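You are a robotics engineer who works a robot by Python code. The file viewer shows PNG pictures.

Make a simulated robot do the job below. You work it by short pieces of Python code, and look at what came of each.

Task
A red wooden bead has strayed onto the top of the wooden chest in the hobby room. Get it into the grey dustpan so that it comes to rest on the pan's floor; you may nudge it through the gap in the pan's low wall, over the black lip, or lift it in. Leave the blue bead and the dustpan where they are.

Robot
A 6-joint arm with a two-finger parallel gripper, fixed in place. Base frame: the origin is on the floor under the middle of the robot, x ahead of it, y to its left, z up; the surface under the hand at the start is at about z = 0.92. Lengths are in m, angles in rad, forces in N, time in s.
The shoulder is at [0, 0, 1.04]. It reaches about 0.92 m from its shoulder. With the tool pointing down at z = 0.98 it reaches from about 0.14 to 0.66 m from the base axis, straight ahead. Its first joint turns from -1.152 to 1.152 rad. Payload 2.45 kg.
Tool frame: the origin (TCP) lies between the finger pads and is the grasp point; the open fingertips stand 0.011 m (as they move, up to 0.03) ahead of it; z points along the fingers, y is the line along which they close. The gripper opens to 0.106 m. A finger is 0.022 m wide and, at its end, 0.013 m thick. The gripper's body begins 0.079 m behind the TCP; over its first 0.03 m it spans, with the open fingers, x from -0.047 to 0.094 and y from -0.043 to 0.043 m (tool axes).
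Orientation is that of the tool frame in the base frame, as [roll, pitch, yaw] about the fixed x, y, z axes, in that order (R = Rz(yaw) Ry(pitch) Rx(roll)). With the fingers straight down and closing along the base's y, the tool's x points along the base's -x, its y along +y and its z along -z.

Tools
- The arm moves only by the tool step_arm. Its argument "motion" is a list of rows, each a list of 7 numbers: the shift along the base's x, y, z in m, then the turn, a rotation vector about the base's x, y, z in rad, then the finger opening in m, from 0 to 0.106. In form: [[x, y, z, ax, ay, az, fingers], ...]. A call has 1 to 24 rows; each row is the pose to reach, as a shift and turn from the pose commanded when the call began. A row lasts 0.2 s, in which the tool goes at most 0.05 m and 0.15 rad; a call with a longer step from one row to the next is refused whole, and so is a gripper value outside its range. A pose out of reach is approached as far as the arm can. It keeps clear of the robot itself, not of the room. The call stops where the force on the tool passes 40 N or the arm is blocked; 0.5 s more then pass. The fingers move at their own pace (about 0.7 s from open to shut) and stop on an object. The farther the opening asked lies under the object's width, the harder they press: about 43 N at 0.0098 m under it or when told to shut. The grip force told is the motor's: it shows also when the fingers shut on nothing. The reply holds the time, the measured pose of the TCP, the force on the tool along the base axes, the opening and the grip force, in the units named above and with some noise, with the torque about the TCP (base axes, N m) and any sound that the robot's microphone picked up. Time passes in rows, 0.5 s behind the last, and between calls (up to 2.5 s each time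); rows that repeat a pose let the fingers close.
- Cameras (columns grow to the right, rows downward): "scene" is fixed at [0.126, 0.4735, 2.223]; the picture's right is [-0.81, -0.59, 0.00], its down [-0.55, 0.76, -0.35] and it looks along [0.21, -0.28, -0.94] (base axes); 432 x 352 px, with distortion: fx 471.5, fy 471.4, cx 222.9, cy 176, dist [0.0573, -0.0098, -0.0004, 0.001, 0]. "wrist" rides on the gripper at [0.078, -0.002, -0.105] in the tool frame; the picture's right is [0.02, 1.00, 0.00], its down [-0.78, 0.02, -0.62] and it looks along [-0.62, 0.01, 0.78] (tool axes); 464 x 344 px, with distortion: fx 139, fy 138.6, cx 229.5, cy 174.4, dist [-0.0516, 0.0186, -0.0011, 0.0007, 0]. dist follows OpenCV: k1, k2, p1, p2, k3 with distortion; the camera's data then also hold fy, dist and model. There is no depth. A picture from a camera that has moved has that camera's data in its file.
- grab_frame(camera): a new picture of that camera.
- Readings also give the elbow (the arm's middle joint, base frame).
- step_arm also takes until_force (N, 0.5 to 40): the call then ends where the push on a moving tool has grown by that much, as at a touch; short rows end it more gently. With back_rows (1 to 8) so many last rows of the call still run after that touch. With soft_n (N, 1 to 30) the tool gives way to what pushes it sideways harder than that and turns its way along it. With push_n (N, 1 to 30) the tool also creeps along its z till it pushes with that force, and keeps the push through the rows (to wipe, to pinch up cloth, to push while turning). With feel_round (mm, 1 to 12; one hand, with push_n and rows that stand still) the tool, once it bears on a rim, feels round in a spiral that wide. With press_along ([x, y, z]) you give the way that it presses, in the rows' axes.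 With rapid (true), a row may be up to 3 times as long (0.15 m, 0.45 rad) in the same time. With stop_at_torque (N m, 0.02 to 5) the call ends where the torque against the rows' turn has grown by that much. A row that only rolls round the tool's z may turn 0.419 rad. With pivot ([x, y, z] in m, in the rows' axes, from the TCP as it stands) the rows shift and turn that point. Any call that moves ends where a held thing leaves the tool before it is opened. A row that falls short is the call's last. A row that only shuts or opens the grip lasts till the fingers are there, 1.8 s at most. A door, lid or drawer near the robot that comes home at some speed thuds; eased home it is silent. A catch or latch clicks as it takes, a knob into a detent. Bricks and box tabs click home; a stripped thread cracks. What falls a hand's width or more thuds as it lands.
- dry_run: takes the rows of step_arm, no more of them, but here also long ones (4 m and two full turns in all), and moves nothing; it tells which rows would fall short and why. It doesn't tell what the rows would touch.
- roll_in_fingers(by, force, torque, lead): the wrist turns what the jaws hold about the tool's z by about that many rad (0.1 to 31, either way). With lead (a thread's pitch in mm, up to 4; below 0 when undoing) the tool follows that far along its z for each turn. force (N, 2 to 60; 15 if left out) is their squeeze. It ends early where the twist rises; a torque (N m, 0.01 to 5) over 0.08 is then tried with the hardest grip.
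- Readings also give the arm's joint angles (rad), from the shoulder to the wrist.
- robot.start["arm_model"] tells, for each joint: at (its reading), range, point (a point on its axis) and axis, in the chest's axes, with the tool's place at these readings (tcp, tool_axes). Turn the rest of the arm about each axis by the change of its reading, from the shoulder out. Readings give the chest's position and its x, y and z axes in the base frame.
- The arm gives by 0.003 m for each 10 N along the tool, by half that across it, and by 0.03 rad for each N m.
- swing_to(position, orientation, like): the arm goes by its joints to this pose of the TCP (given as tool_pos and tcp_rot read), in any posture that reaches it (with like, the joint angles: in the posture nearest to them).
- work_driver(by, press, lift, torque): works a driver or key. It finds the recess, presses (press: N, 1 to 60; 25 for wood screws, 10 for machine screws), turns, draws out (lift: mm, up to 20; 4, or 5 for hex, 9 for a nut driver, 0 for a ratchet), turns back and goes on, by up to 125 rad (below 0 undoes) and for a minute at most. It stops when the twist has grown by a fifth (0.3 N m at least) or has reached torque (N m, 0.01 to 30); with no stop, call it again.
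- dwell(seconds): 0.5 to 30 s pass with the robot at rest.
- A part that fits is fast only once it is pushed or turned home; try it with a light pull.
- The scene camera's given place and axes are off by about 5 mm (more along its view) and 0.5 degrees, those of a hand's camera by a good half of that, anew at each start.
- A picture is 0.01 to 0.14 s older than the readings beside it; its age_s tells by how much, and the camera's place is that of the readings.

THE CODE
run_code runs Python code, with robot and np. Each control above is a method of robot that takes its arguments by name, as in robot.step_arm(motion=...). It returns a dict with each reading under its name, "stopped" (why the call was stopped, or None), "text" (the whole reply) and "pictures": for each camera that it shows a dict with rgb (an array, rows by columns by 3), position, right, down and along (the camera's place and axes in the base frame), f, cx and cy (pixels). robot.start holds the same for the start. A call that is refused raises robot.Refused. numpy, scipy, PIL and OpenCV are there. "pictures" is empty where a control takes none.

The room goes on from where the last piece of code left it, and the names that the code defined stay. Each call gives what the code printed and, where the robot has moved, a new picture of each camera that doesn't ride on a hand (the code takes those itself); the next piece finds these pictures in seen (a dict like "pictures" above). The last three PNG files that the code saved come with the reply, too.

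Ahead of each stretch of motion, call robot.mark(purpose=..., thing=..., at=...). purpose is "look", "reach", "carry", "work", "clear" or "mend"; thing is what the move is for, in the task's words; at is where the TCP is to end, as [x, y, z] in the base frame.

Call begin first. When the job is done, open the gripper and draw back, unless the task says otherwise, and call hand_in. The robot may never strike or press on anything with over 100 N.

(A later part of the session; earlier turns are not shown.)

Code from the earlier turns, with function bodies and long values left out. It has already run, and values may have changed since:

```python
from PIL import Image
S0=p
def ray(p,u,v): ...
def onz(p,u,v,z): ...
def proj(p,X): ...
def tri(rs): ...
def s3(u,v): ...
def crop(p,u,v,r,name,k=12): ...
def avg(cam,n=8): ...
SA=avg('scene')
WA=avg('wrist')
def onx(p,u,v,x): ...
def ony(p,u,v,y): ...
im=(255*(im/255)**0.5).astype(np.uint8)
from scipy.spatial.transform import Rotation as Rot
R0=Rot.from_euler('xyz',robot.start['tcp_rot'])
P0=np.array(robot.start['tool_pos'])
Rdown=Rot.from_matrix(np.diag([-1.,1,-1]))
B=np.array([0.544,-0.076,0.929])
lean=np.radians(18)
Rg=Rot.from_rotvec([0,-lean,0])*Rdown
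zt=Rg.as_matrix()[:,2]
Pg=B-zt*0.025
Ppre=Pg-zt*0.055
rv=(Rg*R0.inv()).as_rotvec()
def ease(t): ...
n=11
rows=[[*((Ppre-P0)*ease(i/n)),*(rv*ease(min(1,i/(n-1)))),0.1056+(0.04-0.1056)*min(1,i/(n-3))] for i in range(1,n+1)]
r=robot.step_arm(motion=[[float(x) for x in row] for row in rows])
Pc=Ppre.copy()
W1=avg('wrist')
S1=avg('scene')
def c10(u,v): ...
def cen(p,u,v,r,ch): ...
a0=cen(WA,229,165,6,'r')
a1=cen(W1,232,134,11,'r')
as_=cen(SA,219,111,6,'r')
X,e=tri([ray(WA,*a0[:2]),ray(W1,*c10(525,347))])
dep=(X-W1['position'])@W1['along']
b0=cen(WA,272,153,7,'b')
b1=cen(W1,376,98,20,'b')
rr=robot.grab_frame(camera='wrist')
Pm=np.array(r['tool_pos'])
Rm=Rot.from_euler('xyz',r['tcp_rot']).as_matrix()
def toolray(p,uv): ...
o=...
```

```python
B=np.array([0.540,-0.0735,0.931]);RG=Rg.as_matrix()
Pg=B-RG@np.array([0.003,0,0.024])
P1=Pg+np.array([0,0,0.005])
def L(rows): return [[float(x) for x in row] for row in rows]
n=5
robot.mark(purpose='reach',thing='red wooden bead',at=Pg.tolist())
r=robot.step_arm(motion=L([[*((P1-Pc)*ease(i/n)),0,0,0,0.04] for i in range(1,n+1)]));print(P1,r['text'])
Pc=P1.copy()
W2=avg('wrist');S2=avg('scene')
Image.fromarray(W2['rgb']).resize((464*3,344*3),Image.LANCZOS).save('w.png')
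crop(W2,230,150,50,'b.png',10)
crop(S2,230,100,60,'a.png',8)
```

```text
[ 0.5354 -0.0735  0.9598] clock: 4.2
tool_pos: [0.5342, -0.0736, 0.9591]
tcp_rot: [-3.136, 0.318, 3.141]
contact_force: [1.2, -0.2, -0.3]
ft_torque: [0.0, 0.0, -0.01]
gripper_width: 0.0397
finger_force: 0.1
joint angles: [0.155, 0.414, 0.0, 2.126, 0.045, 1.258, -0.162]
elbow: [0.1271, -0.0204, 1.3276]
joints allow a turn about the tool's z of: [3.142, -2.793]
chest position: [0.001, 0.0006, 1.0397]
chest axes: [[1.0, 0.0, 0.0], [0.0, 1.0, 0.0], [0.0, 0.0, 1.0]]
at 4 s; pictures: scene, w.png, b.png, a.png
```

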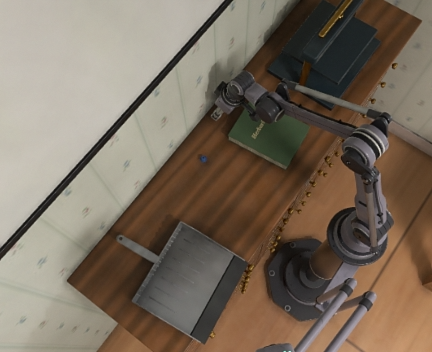

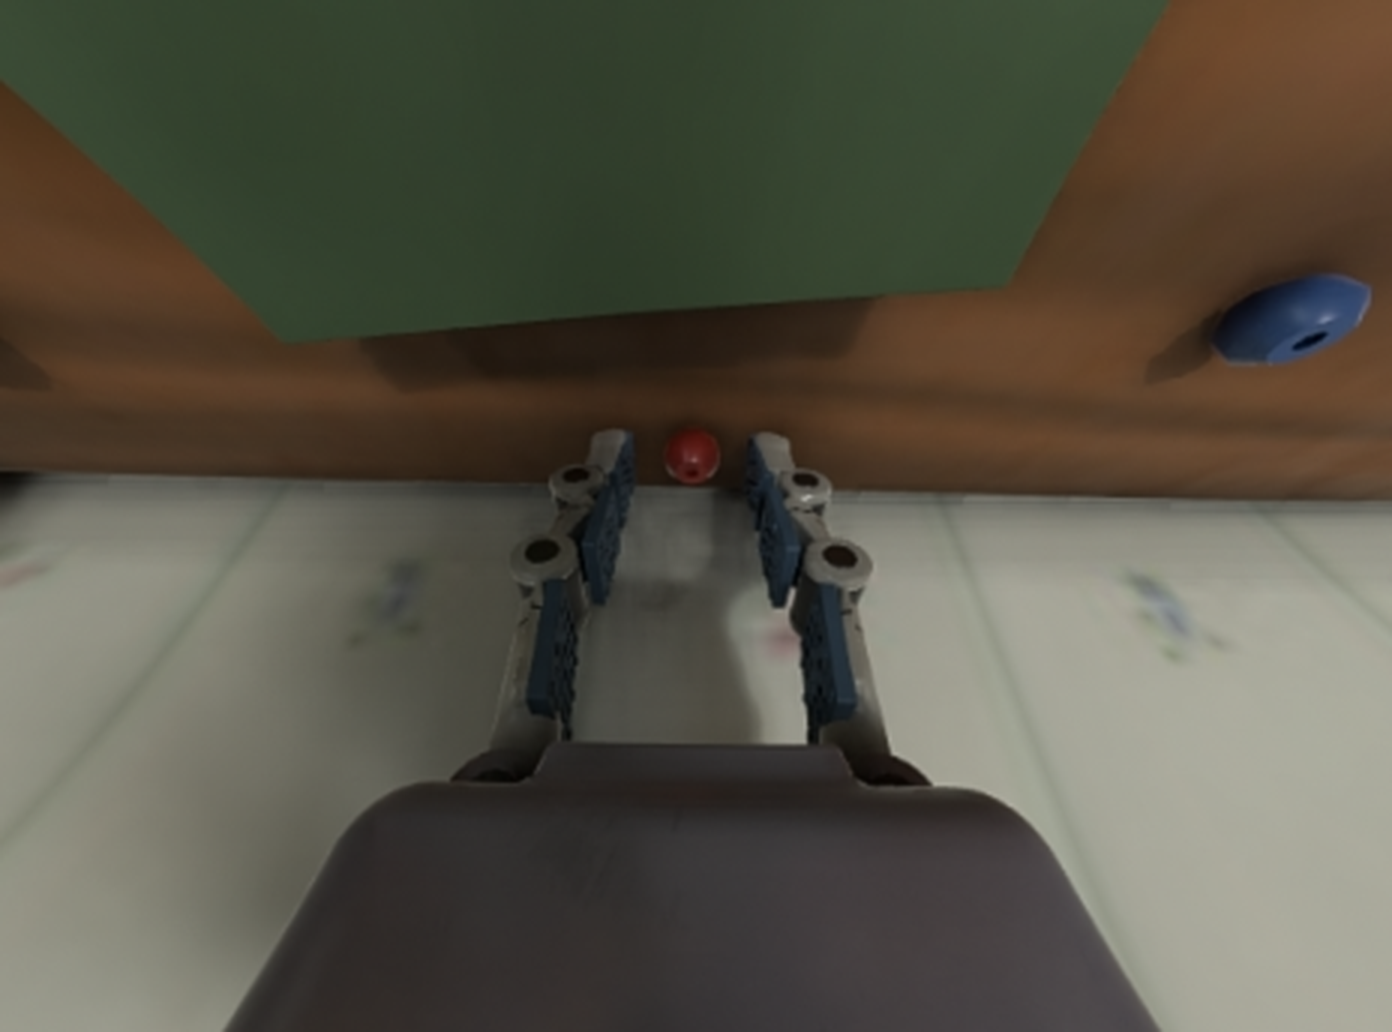

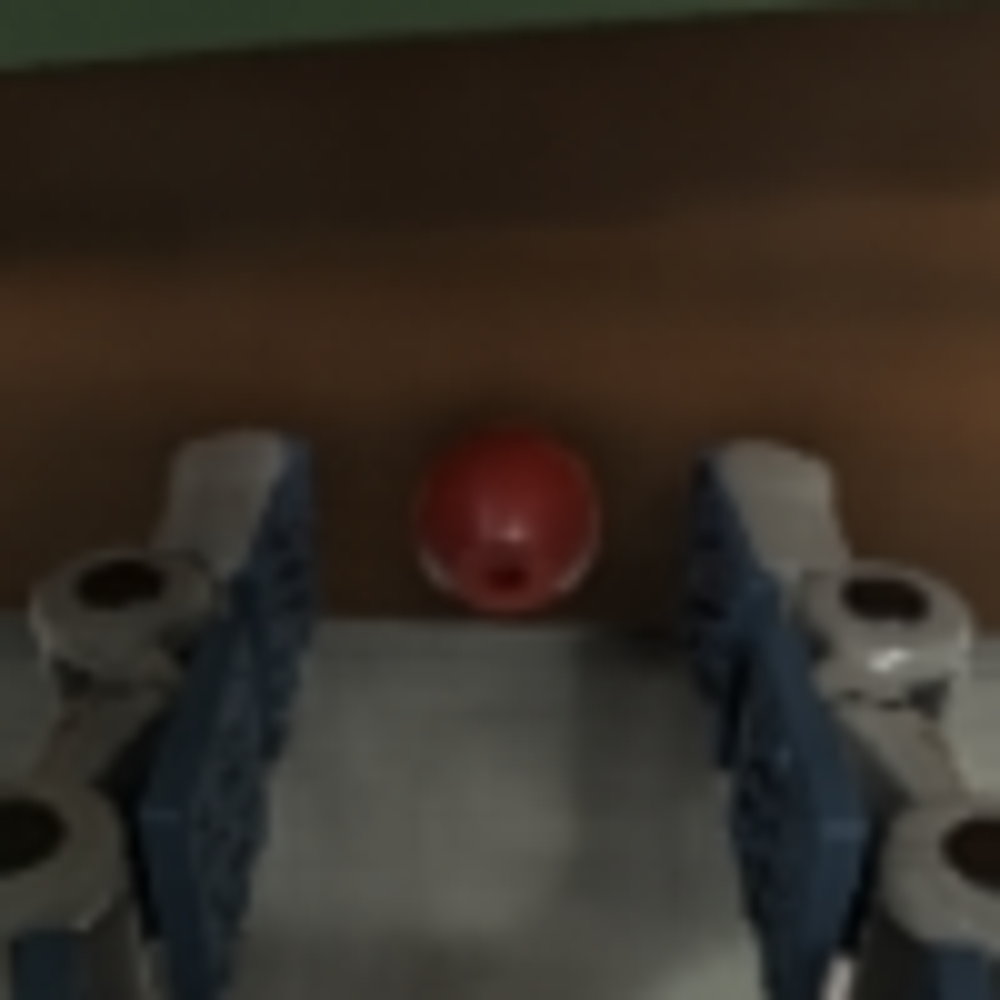

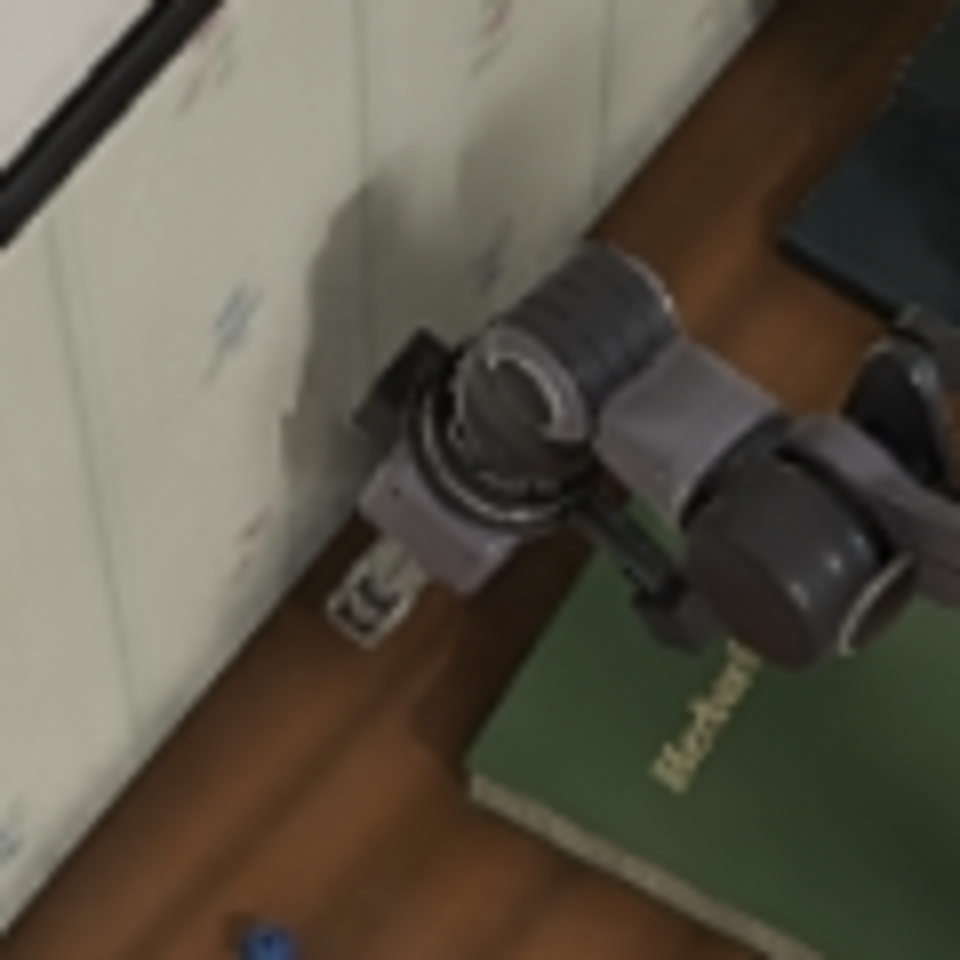

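```python
Pm=np.array(r['tool_pos']);Rm=Rot.from_euler('xyz',r['tcp_rot']).as_matrix()
r0=ray(WA,*a0[:2]);r1=ray(W1,*c10(525,347));r2=ray(W2,*c10(508,520))
for rs in ([r1,r2],[r0,r2],[r0,r1,r2]):
    X,e=tri(rs);print(X,e,Rm.T@(X-Pm),18.5/139*((X-W2['position'])@W2['along']))
print('hole',tri([ray(W1,*c10(522,388)),ray(W2,*c10(506,574))]))
print('blue hole',tri([ray(W1,*s3(1139,307)),ray(W2,*s3(1309,341))]))
print('book',tri([ray(W2,*s3(285,342)),ray(W1,*s3(415,300))]),tri([ray(W2,*s3(1008,286)),ray(W1,*s3(912,259))]))
```

```text
[ 0.5415 -0.0729  0.9286] [np.float64(0.00022969346222627873), np.float64(0.00022969346222633132)] [0.0026 0.0009 0.0312] 0.020593401893636898
[ 0.5411 -0.0743  0.9291] [np.float64(0.0015984548740765666), np.float64(0.001598454874076622)] [ 0.0028 -0.0005  0.0306] 0.020509278930569537
[ 0.5409 -0.0739  0.9294] [np.float64(0.0019748587344494803), np.float64(0.0007528998935788238), np.float64(0.0012234360014886129)] [ 0.003  -0.0001  0.0303] 0.020461257237263834
hole (array([ 0.5433, -0.0731,  0.935 ]), [np.float64(0.0003323346453557657), np.float64(0.0003323346453557623)])
blue hole (array([0.4835, 0.0767, 0.9408]), [np.float64(7.551255626885875e-05), np.float64(7.551255626878999e-05)])
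book (array([ 0.4803, -0.1636,  0.954 ]), [np.float64(0.00043309262697808267), np.float64(0.00043309262697821587)]) (array([ 0.464 , -0.0159,  0.9567]), [np.float64(0.000412945502725343), np.float64(0.0004129455027255322)])
at 4 s; pictures: none, as the robot has not moved
```

```python
d=np.array([0.0015,0.0003,-0.0055])
robot.mark(purpose='reach',thing='red wooden bead',at=(Pc+d).tolist())
r=robot.step_arm(motion=L([[*(d*f),0,0,0,0.04] for f in (0.45,0.78,1)]),until_force=4);print(r['text'])
if r['stopped'] is None:
    Pc=Pc+d
    r=robot.step_arm(motion=L([[0,0,0,0,0,0,w] for w in (0.027,0.0155)]));print(r['text'])
W3=avg('wrist',4)
crop(W3,230,150,50,'b.png',10)
```

```text
clock: 5.1
tool_pos: [0.5375, -0.0743, 0.956]
tcp_rot: [-3.136, 0.318, 3.141]
contact_force: [0.4, 0.7, -0.1]
ft_torque: [0.02, -0.03, 0.0]
gripper_width: 0.0397
finger_force: 0.1
joint angles: [0.154, 0.428, 0.0, 2.135, 0.045, 1.258, -0.161]
elbow: [0.1297, -0.0199, 1.3221]
joints allow a turn about the tool's z of: [3.142, -2.793]
chest position: [0.001, 0.0006, 1.0397]
chest axes: [[1.0, 0.0, 0.0], [0.0, 1.0, 0.0], [0.0, 0.0, 1.0]]
clock: 5.8
tool_pos: [0.5376, -0.0742, 0.956]
tcp_rot: [-3.136, 0.318, 3.141]
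contact_force: [0.1, 0.5, 0.0]
mean force: [0.11, 0.06, -0.26]
ft_torque: [0.04, 0.0, -0.01]
gripper_width: 0.018
finger_force: 7.4
joint angles: [0.154, 0.428, 0.0, 2.135, 0.045, 1.258, -0.159]
elbow: [0.1297, -0.0199, 1.3221]
joints allow a turn about the tool's z of: [3.142, -2.793]
chest position: [0.001, 0.0006, 1.0397]
chest axes: [[1.0, 0.0, 0.0], [0.0, 1.0, 0.0], [0.0, 0.0, 1.0]]
at 6 s; pictures: scene, b.png
```

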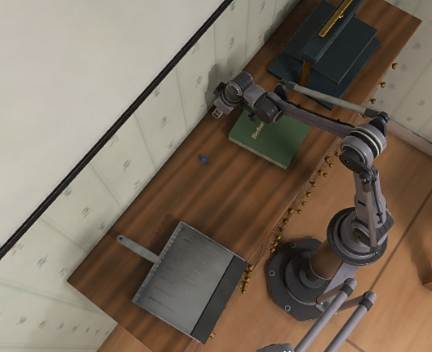

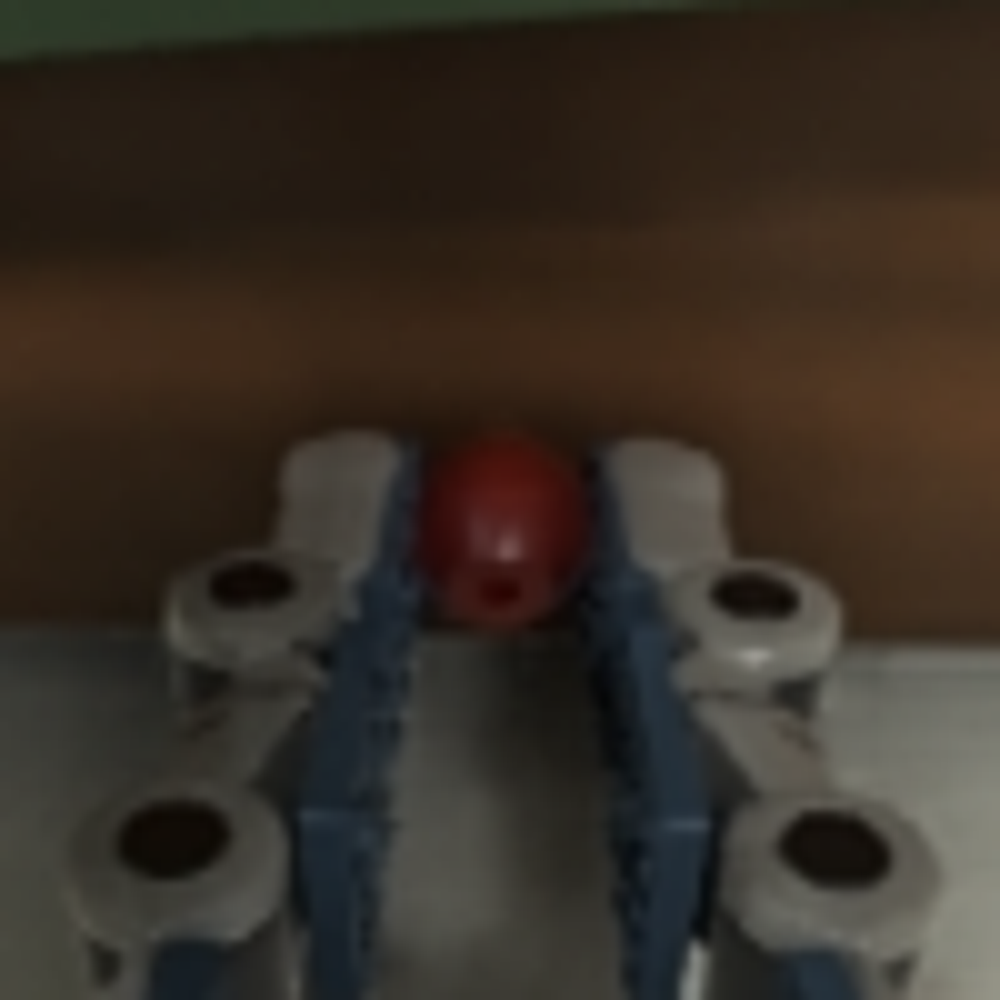

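```python
W3=avg('wrist',12)
Pm=np.array(r['tool_pos']);Rm=Rot.from_euler('xyz',r['tcp_rot']).as_matrix()
print(W3['position']-W2['position'],W3['along'],W2['along'])
X=np.array([0.5413,-0.0735,0.9288])
print('bead in tool',Rm.T@(X-Pm),(proj(W3,X)-[180,100]+.5)*10,(proj(W3,np.array([0.5433,-0.0731,0.935]))-[180,100]+.5)*10)
Image.fromarray(W3['rgb']).resize((464*3,344*3),Image.LANCZOS).save('w.png')
im=W3['rgb'][130:180,205:255].astype(float); im=(255*(im/255)**0.55).astype(np.uint8)
Image.fromarray(im).resize((1000,1000),Image.BICUBIC).save('b.png')
for nm,Y in [('bluehole',[0.4835,0.0767,0.9408]),('bk',[0.4803,-0.1636,0.954]),('bk2',[0.464,-0.0159,0.9567])]: print(nm,(proj(W3,np.array(Y))+.5)*3-.5)
# pan floor
for a in [(745,303),(483,777),(440,140),(170,590),(430,440)]:
    print(a,onz(SA,110+a[0]/6,205+a[1]/6,0.924))
for a in [(1092,217),(1180,300),(1240,383)]: print(onz(WA,*s3(*a),0.924))
```

```text
[ 0.0047  0.001  -0.0039] [ 0.8344  0.01   -0.5511] [ 0.8346  0.0075 -0.5509]
bead in tool [0.005  0.0009 0.027 ] [[488.6716 516.7033]] [[491.3543 573.1941]]
bluehole [[1347.9237  330.9818]]
bk [[250.4219 333.7582]]
bk2 [[1026.2703  272.3634]]
(745, 303) [0.2503 0.2503 0.924 ]
(483, 777) [0.2225 0.4843 0.924 ]
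(440, 140) [0.4111 0.2723 0.924 ]
(170, 590) [0.3824 0.5039 0.924 ]
(430, 440) [0.3294 0.3848 0.924 ]
[0.2441 0.2679 0.924 ]
[0.3056 0.3926 0.924 ]
[0.3834 0.5181 0.924 ]
at 6 s; pictures: w.png, b.png
```

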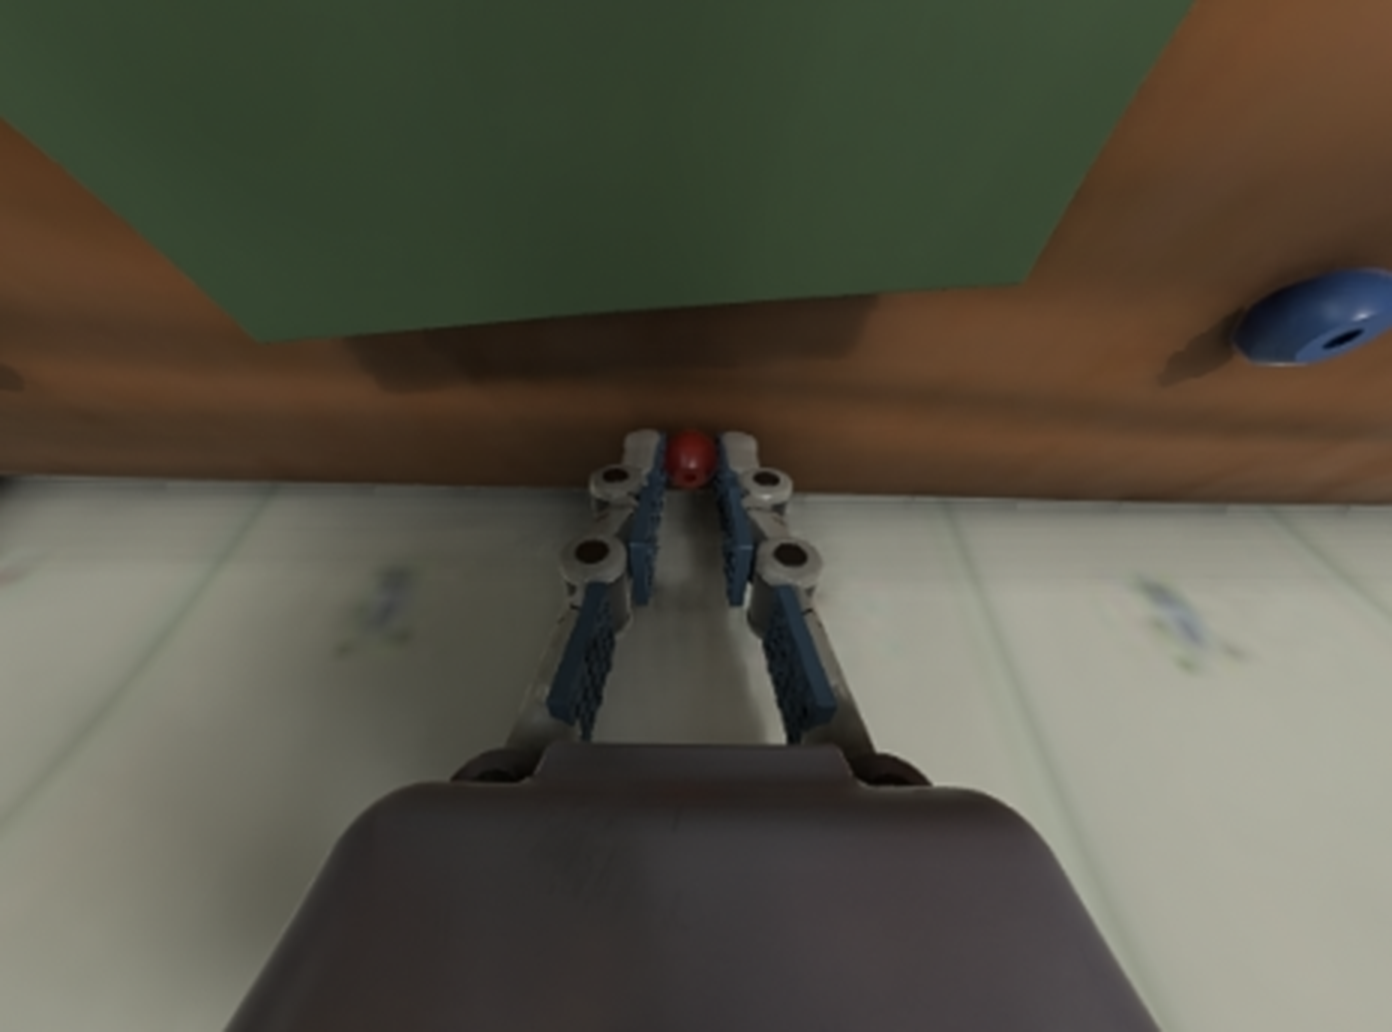

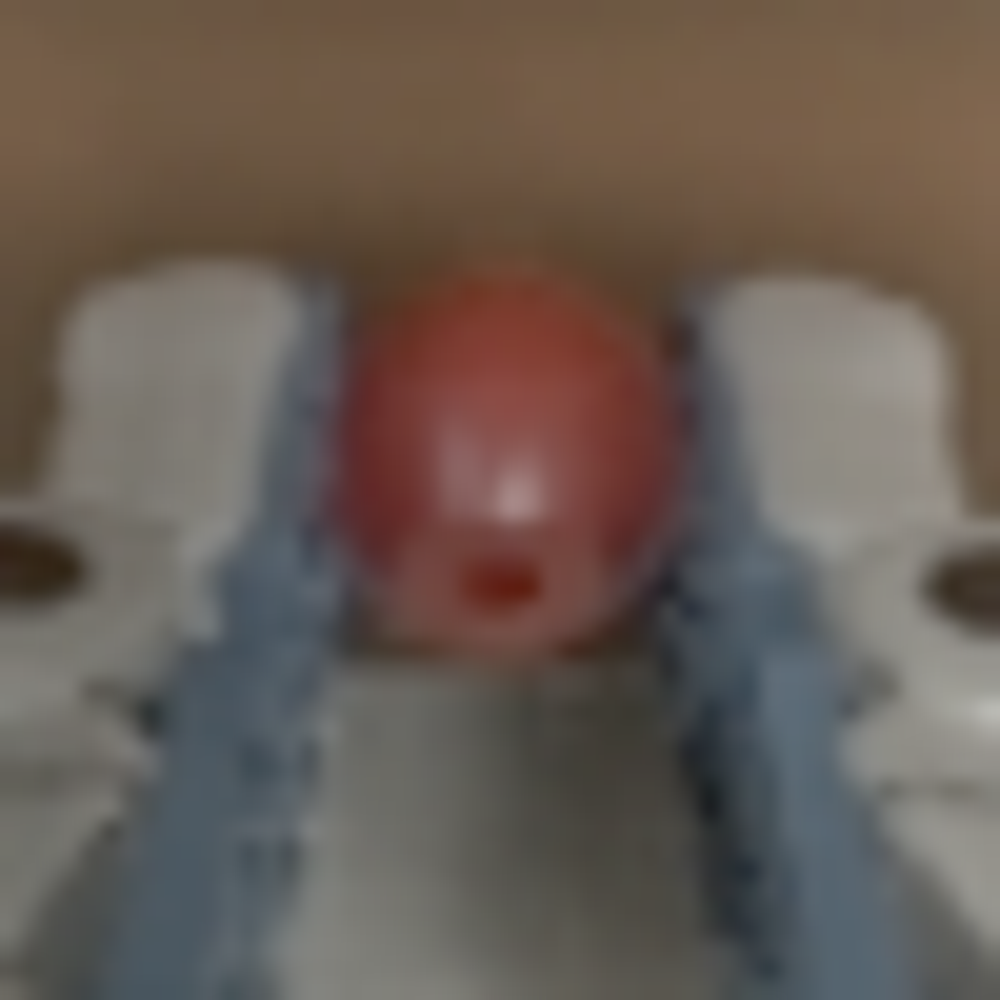

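```python
T=onz(SA,110+440/6,205+392/6,0.924)+np.array([-0.005,0.010,0]);print(T)
P3=np.array([T[0]-0.005,T[1],0.985])
C=[Pc,np.array([0.50,-0.073,1.10]),np.array([P3[0],P3[1],1.13]),P3]
t=np.linspace(0,1,400)[:,None]
cur=(1-t)**3*C[0]+3*(1-t)**2*t*C[1]+3*(1-t)*t**2*C[2]+t**3*C[3]
sl=np.r_[0,np.cumsum(np.linalg.norm(np.diff(cur,axis=0),axis=1))]
n=20
pts=np.array([[np.interp(ease(i/n)*sl[-1],sl,cur[:,k]) for k in range(3)] for i in range(1,n+1)])
print(np.linalg.norm(np.diff(pts,axis=0),axis=1).max())
rows=L([[*(p-Pc),0,0,0,0.0155] for p in pts])
dr=robot.dry_run(motion=rows+L([[*(P3-Pc-[0,0,0.035]),0,0,0,0.0155]]))['text'];print(dr)
if 'every row is in reach' in dr:
    robot.mark(purpose='carry',thing='red wooden bead',at=[float(P3[0]),float(P3[1]),0.958])
    r=robot.step_arm(motion=rows);print(r['text'])
    if r['stopped'] is None: Pc=P3.copy()
    W4=avg('wrist');S4=avg('scene')
    Image.fromarray(W4['rgb']).resize((464*3,344*3),Image.LANCZOS).save('w.png')
    crop(W4,230,150,50,'b.png',10)
    crop(S4,185,277,75,'a.png',6)
```

```text
[0.3339 0.3751 0.924 ]
0.04369811224989064
every row is in reach
clock: 10.2
tool_pos: [0.3279, 0.3761, 0.984]
tcp_rot: [-3.136, 0.318, 3.141]
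contact_force: [-0.1, 0.1, 0.2]
ft_torque: [0.01, 0.03, 0.0]
gripper_width: 0.0175
finger_force: 6.7
joint angles: [-0.972, 0.335, 0.0, 2.059, -0.267, 1.398, 0.997]
elbow: [0.0587, 0.0854, 1.336]
joints allow a turn about the tool's z of: [1.92, -4.014]
chest position: [0.001, 0.0006, 1.0397]
chest axes: [[1.0, 0.0, 0.0], [0.0, 1.0, 0.0], [0.0, 0.0, 1.0]]
at 10 s; pictures: scene, w.png, b.png, a.png
```

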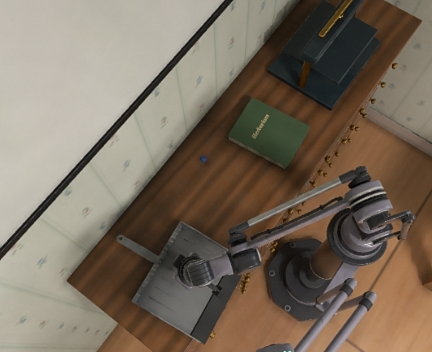

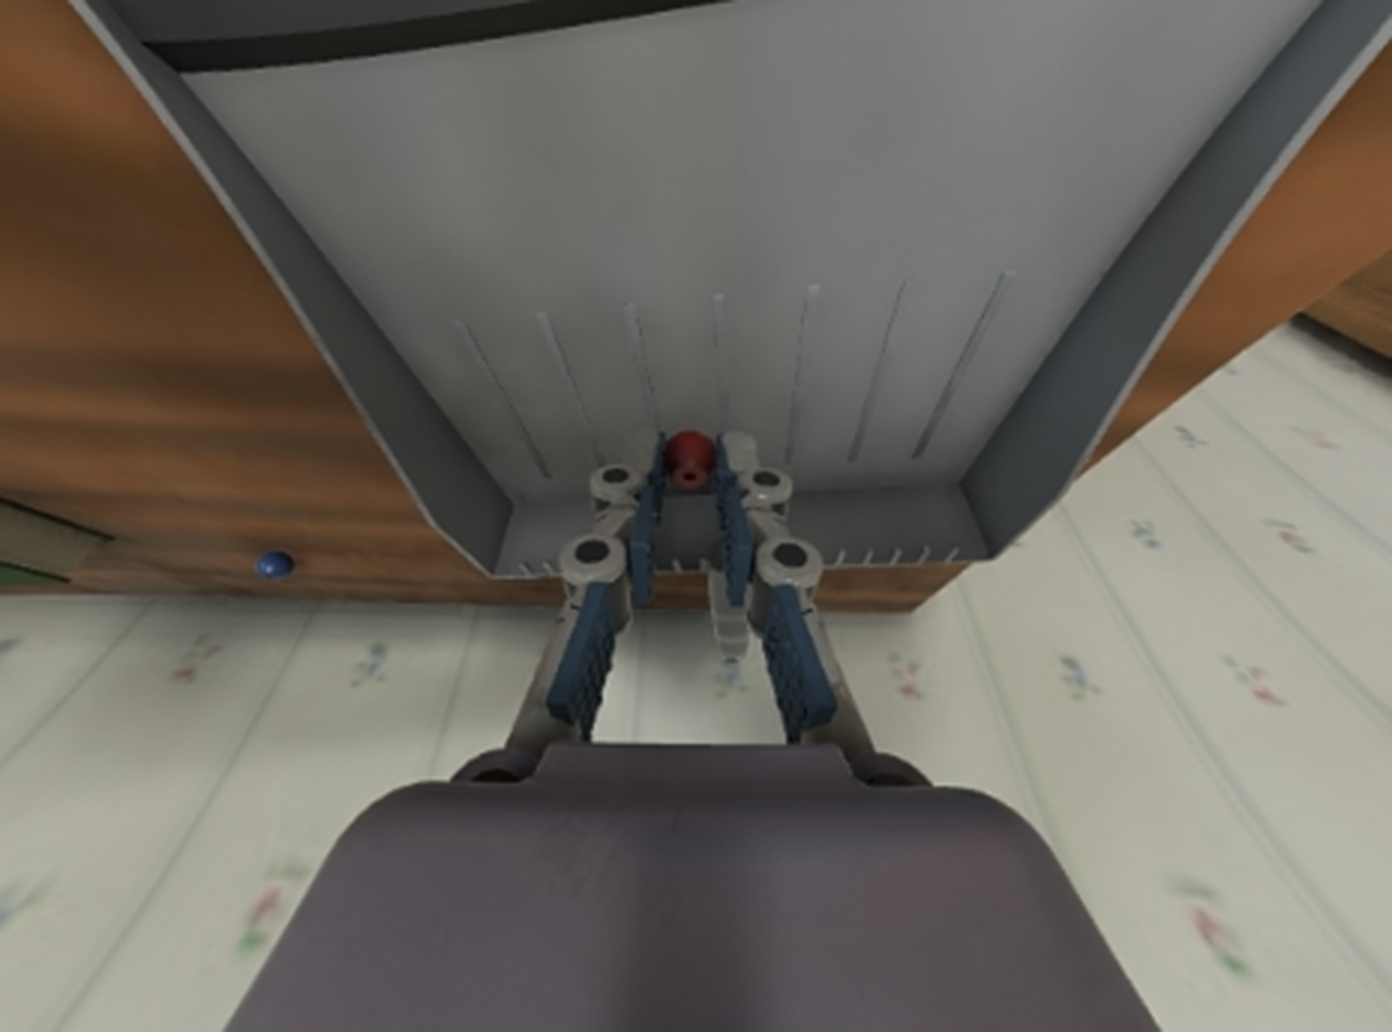

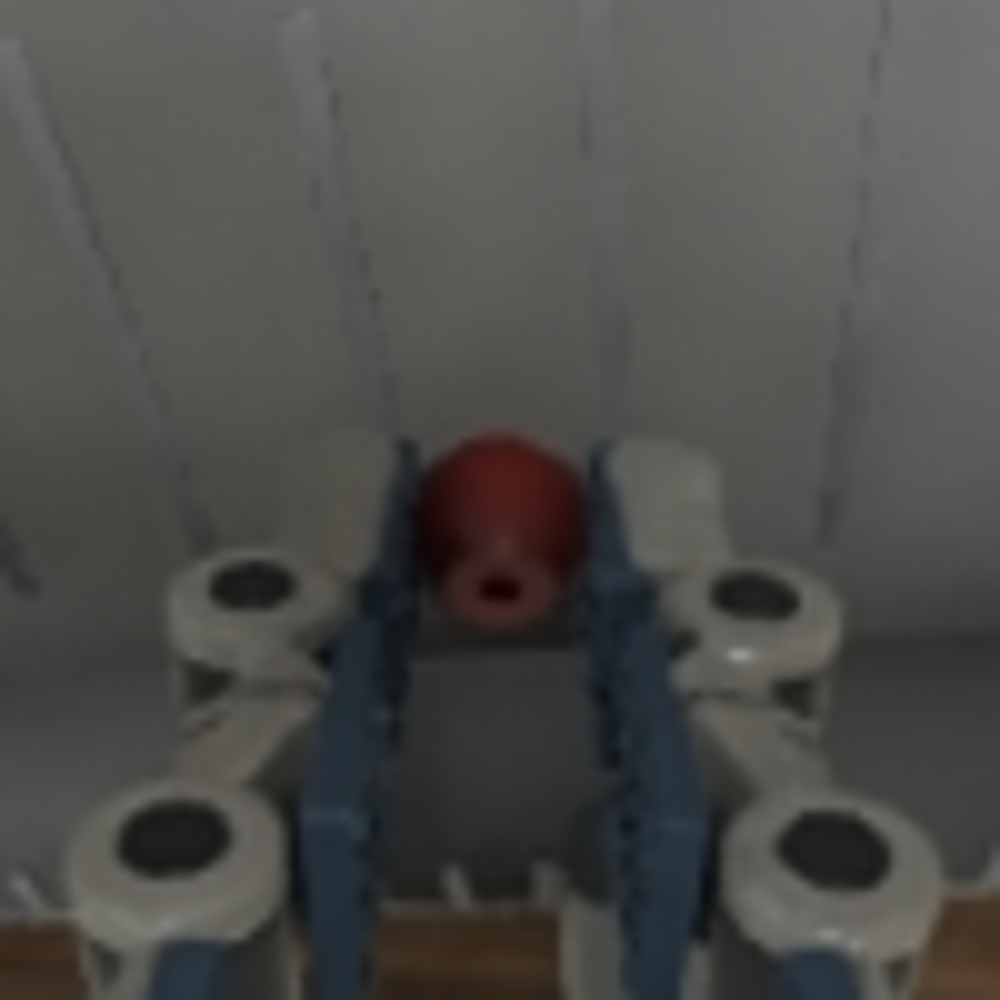

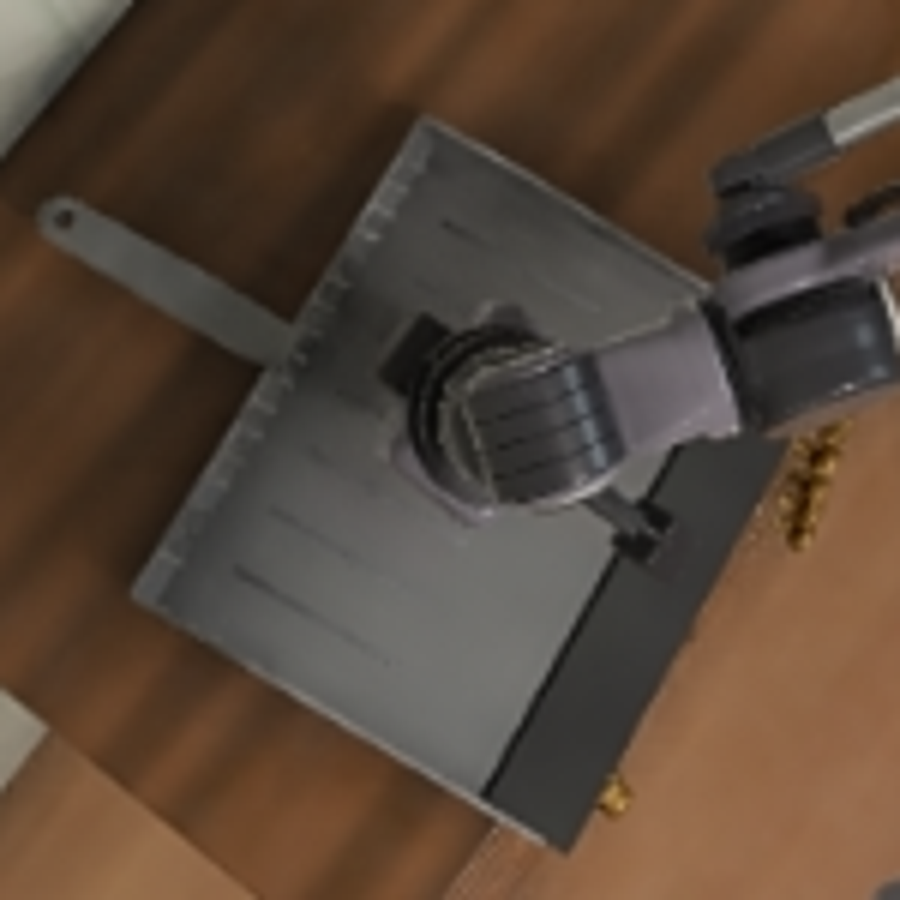

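```python
zs=[-0.005,-0.010,-0.015,-0.0195,-0.0225,-0.0245,-0.026,-0.0272,-0.0284,-0.0296,-0.0308,-0.032]
robot.mark(purpose='carry',thing='red wooden bead',at=[float(P3[0]),float(P3[1]),0.956])
r=robot.step_arm(motion=L([[0,0,z,0,0,0,0.0155] for z in zs]),until_force=2);print(r['text'])
W5=avg('wrist')
Image.fromarray(W5['rgb']).resize((464*3,344*3),Image.LANCZOS).save('w.png')
crop(W5,230,150,50,'b.png',10)
```

```text
clock: 12.7
tool_pos: [0.3298, 0.3765, 0.9589]
tcp_rot: [-3.136, 0.318, 3.141]
contact_force: [0.9, -0.5, -0.2]
ft_torque: [0.03, 0.03, -0.02]
gripper_width: 0.0175
finger_force: 6.2
joint angles: [-0.969, 0.379, 0.0, 2.145, -0.265, 1.398, 0.991]
elbow: [0.0645, 0.096, 1.331]
joints allow a turn about the tool's z of: [1.92, -4.014]
chest position: [0.001, 0.0006, 1.0397]
chest axes: [[1.0, 0.0, 0.0], [0.0, 1.0, 0.0], [0.0, 0.0, 1.0]]
stopped in row 10: the force on the tool changed by as much as was asked; the commanded pose now lies on the row's line, as far along as the tool got
at 13 s; pictures: scene, w.png, b.png
```

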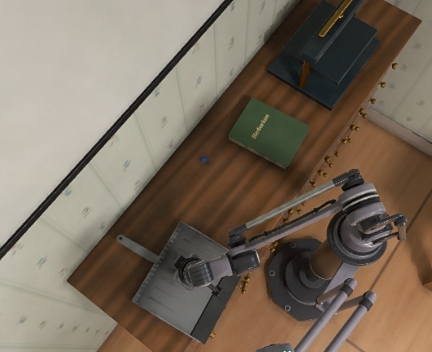

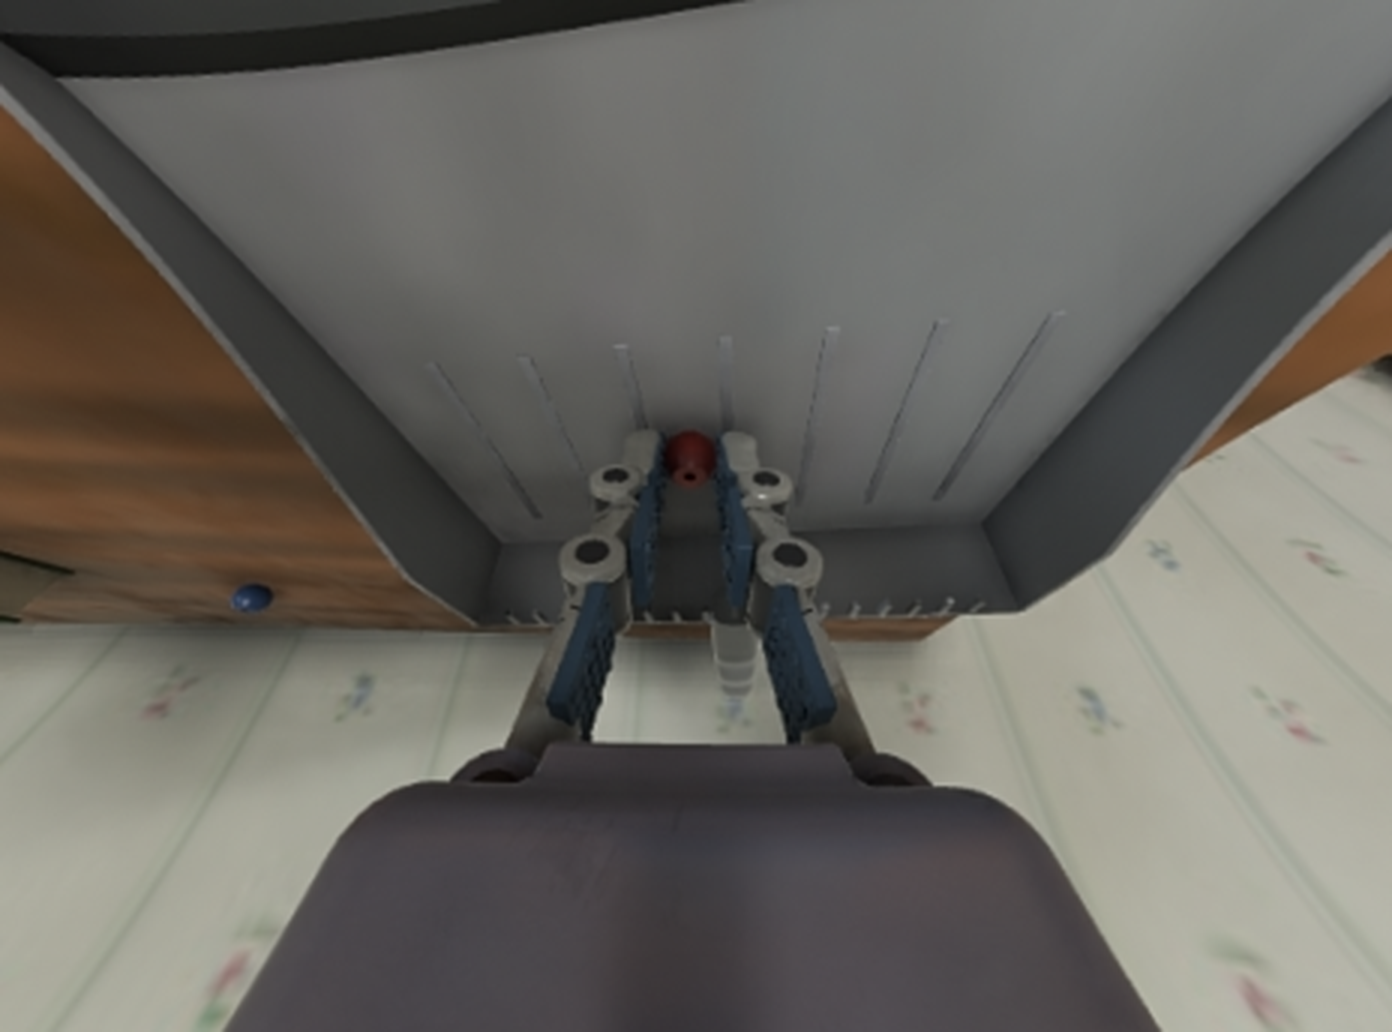

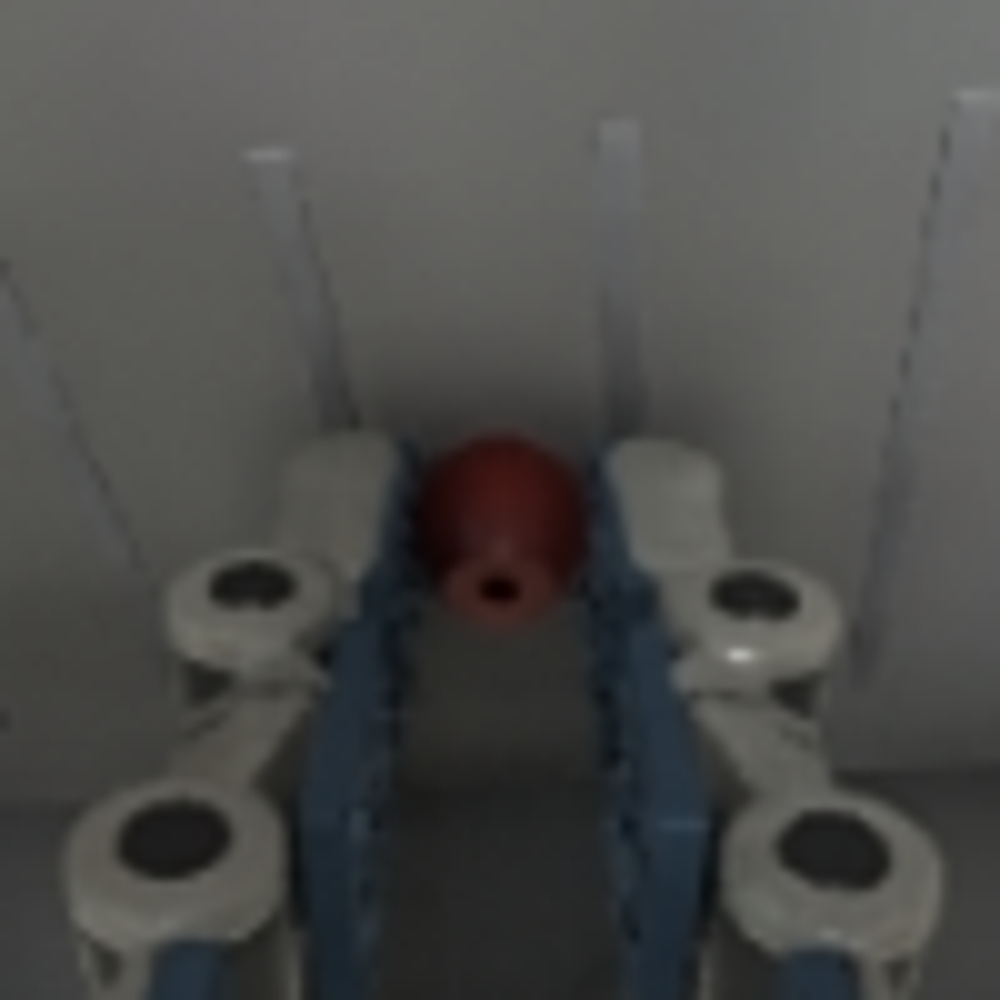

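```python
Pn=np.array(r['tool_pos'])
rows=[[0,0,0,0,0,0,0.023],[0,0,0,0,0,0,0.036],
[0,0,0.005,0,0,0,0.05],[-0.002,0,0.02,0,0,0,0.06],[-0.004,-0.001,0.048,0,0,0,0.07],[-0.004,-0.008,0.085,0,0,0,0.08],[-0.002,-0.025,0.12,0,0,0,0.09],[0,-0.052,0.148,0,0,0,0.1],[0,-0.082,0.167,0,0,0,0.105],[0,-0.106,0.177,0,0,0,0.105],[0,-0.118,0.18,0,0,0,0.105]]
robot.mark(purpose='clear',thing='red wooden bead',at=(Pn+rows[-1][:3]).tolist())
r=robot.step_arm(motion=L(rows));print(r['text'])
W6=avg('wrist');S6=avg('scene')
Image.fromarray(W6['rgb']).resize((464*3,344*3),Image.LANCZOS).save('w.png')
Image.fromarray(S6['rgb']).resize((432*3,352*3),Image.LANCZOS).save('s.png')
print(cen(SA,203,158,7,'b'),cen(S6,203,158,7,'b'))
```

```text
clock: 15.3
tool_pos: [0.3297, 0.2581, 1.1384]
tcp_rot: [3.139, 0.316, -3.14]
contact_force: [1.2, 0.0, 0.5]
ft_torque: [0.01, 0.0, 0.02]
gripper_width: 0.1055
finger_force: 0.0
joint angles: [-0.778, -0.073, 0.0, 1.566, -0.225, 1.346, 0.805]
elbow: [-0.0181, -0.0184, 1.3506]
joints allow a turn about the tool's z of: [2.094, -3.665]
chest position: [0.001, 0.0006, 1.0397]
chest axes: [[1.0, 0.0, 0.0], [0.0, 1.0, 0.0], [0.0, 0.0, 1.0]]
(np.float64(203.16682734627153), np.float64(158.71549929440695), np.float64(7.438353302445224)) (np.float64(203.21974336748468), np.float64(158.70434683756554), np.float64(7.411926627709417))
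at 15 s; pictures: scene, w.png, s.png
```

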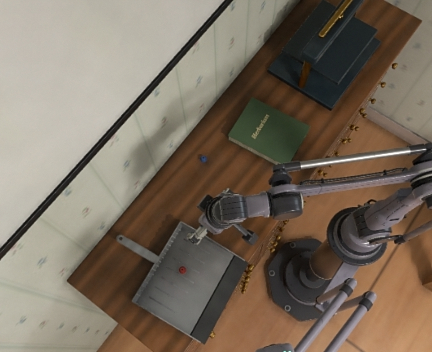

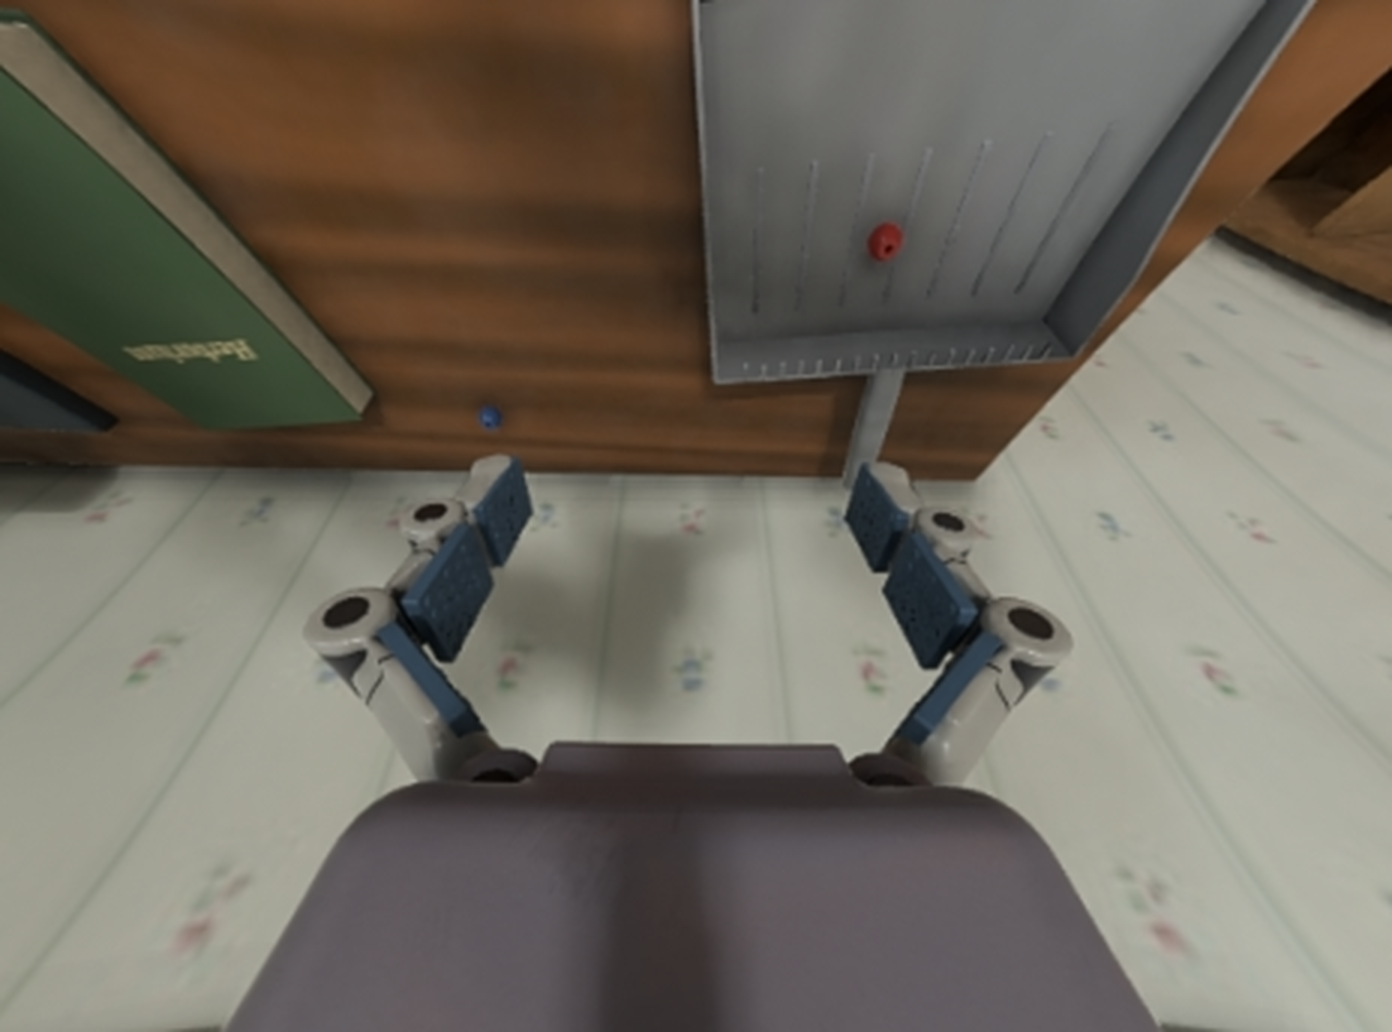

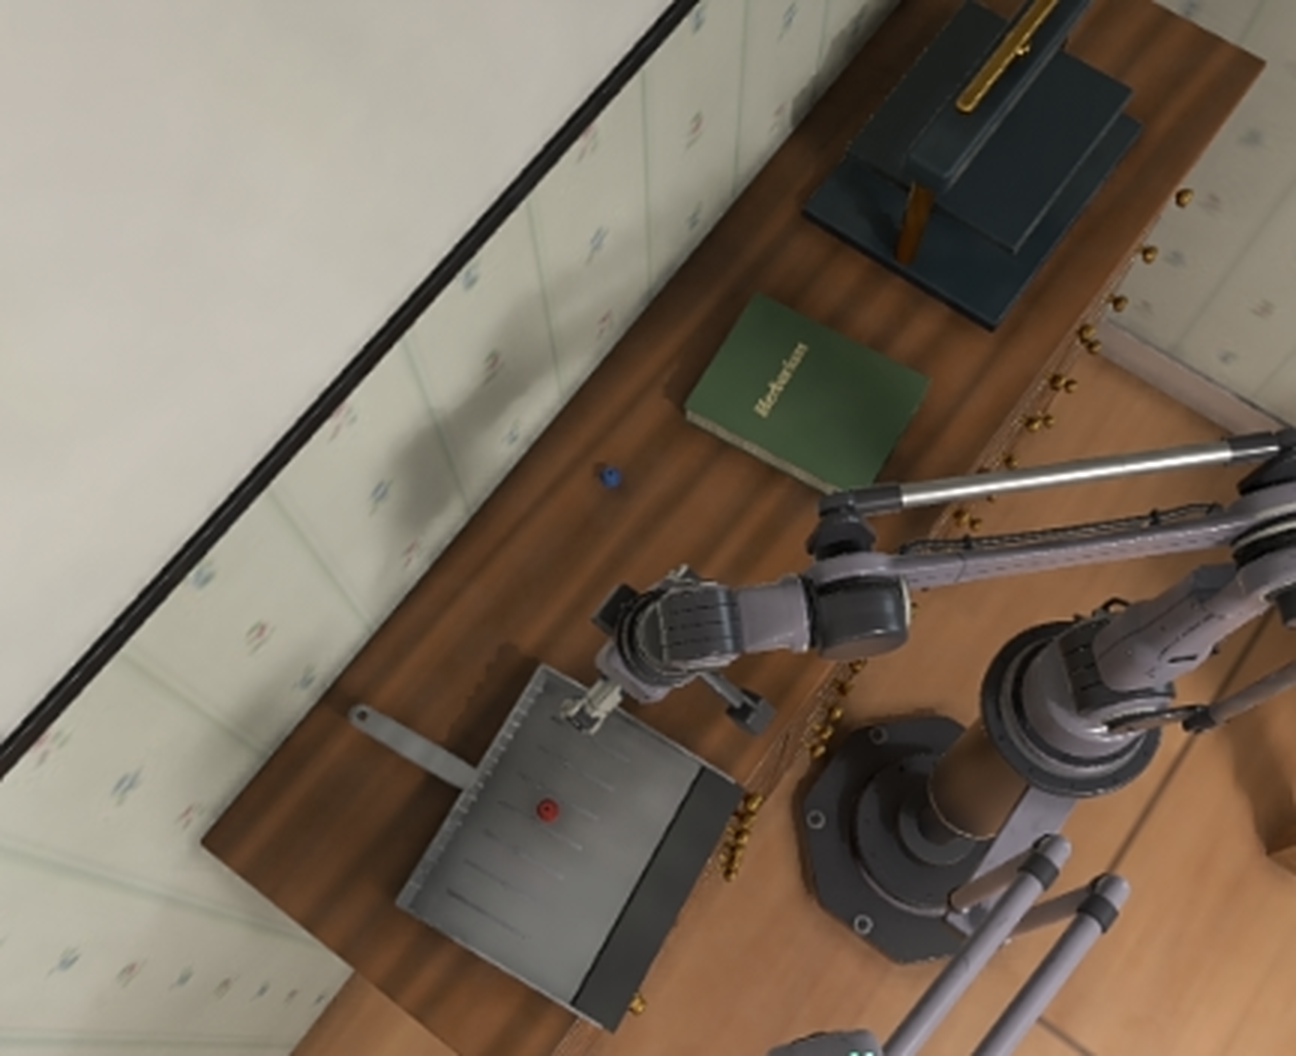

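Request:
hand_in()

```text
Handed in.
```

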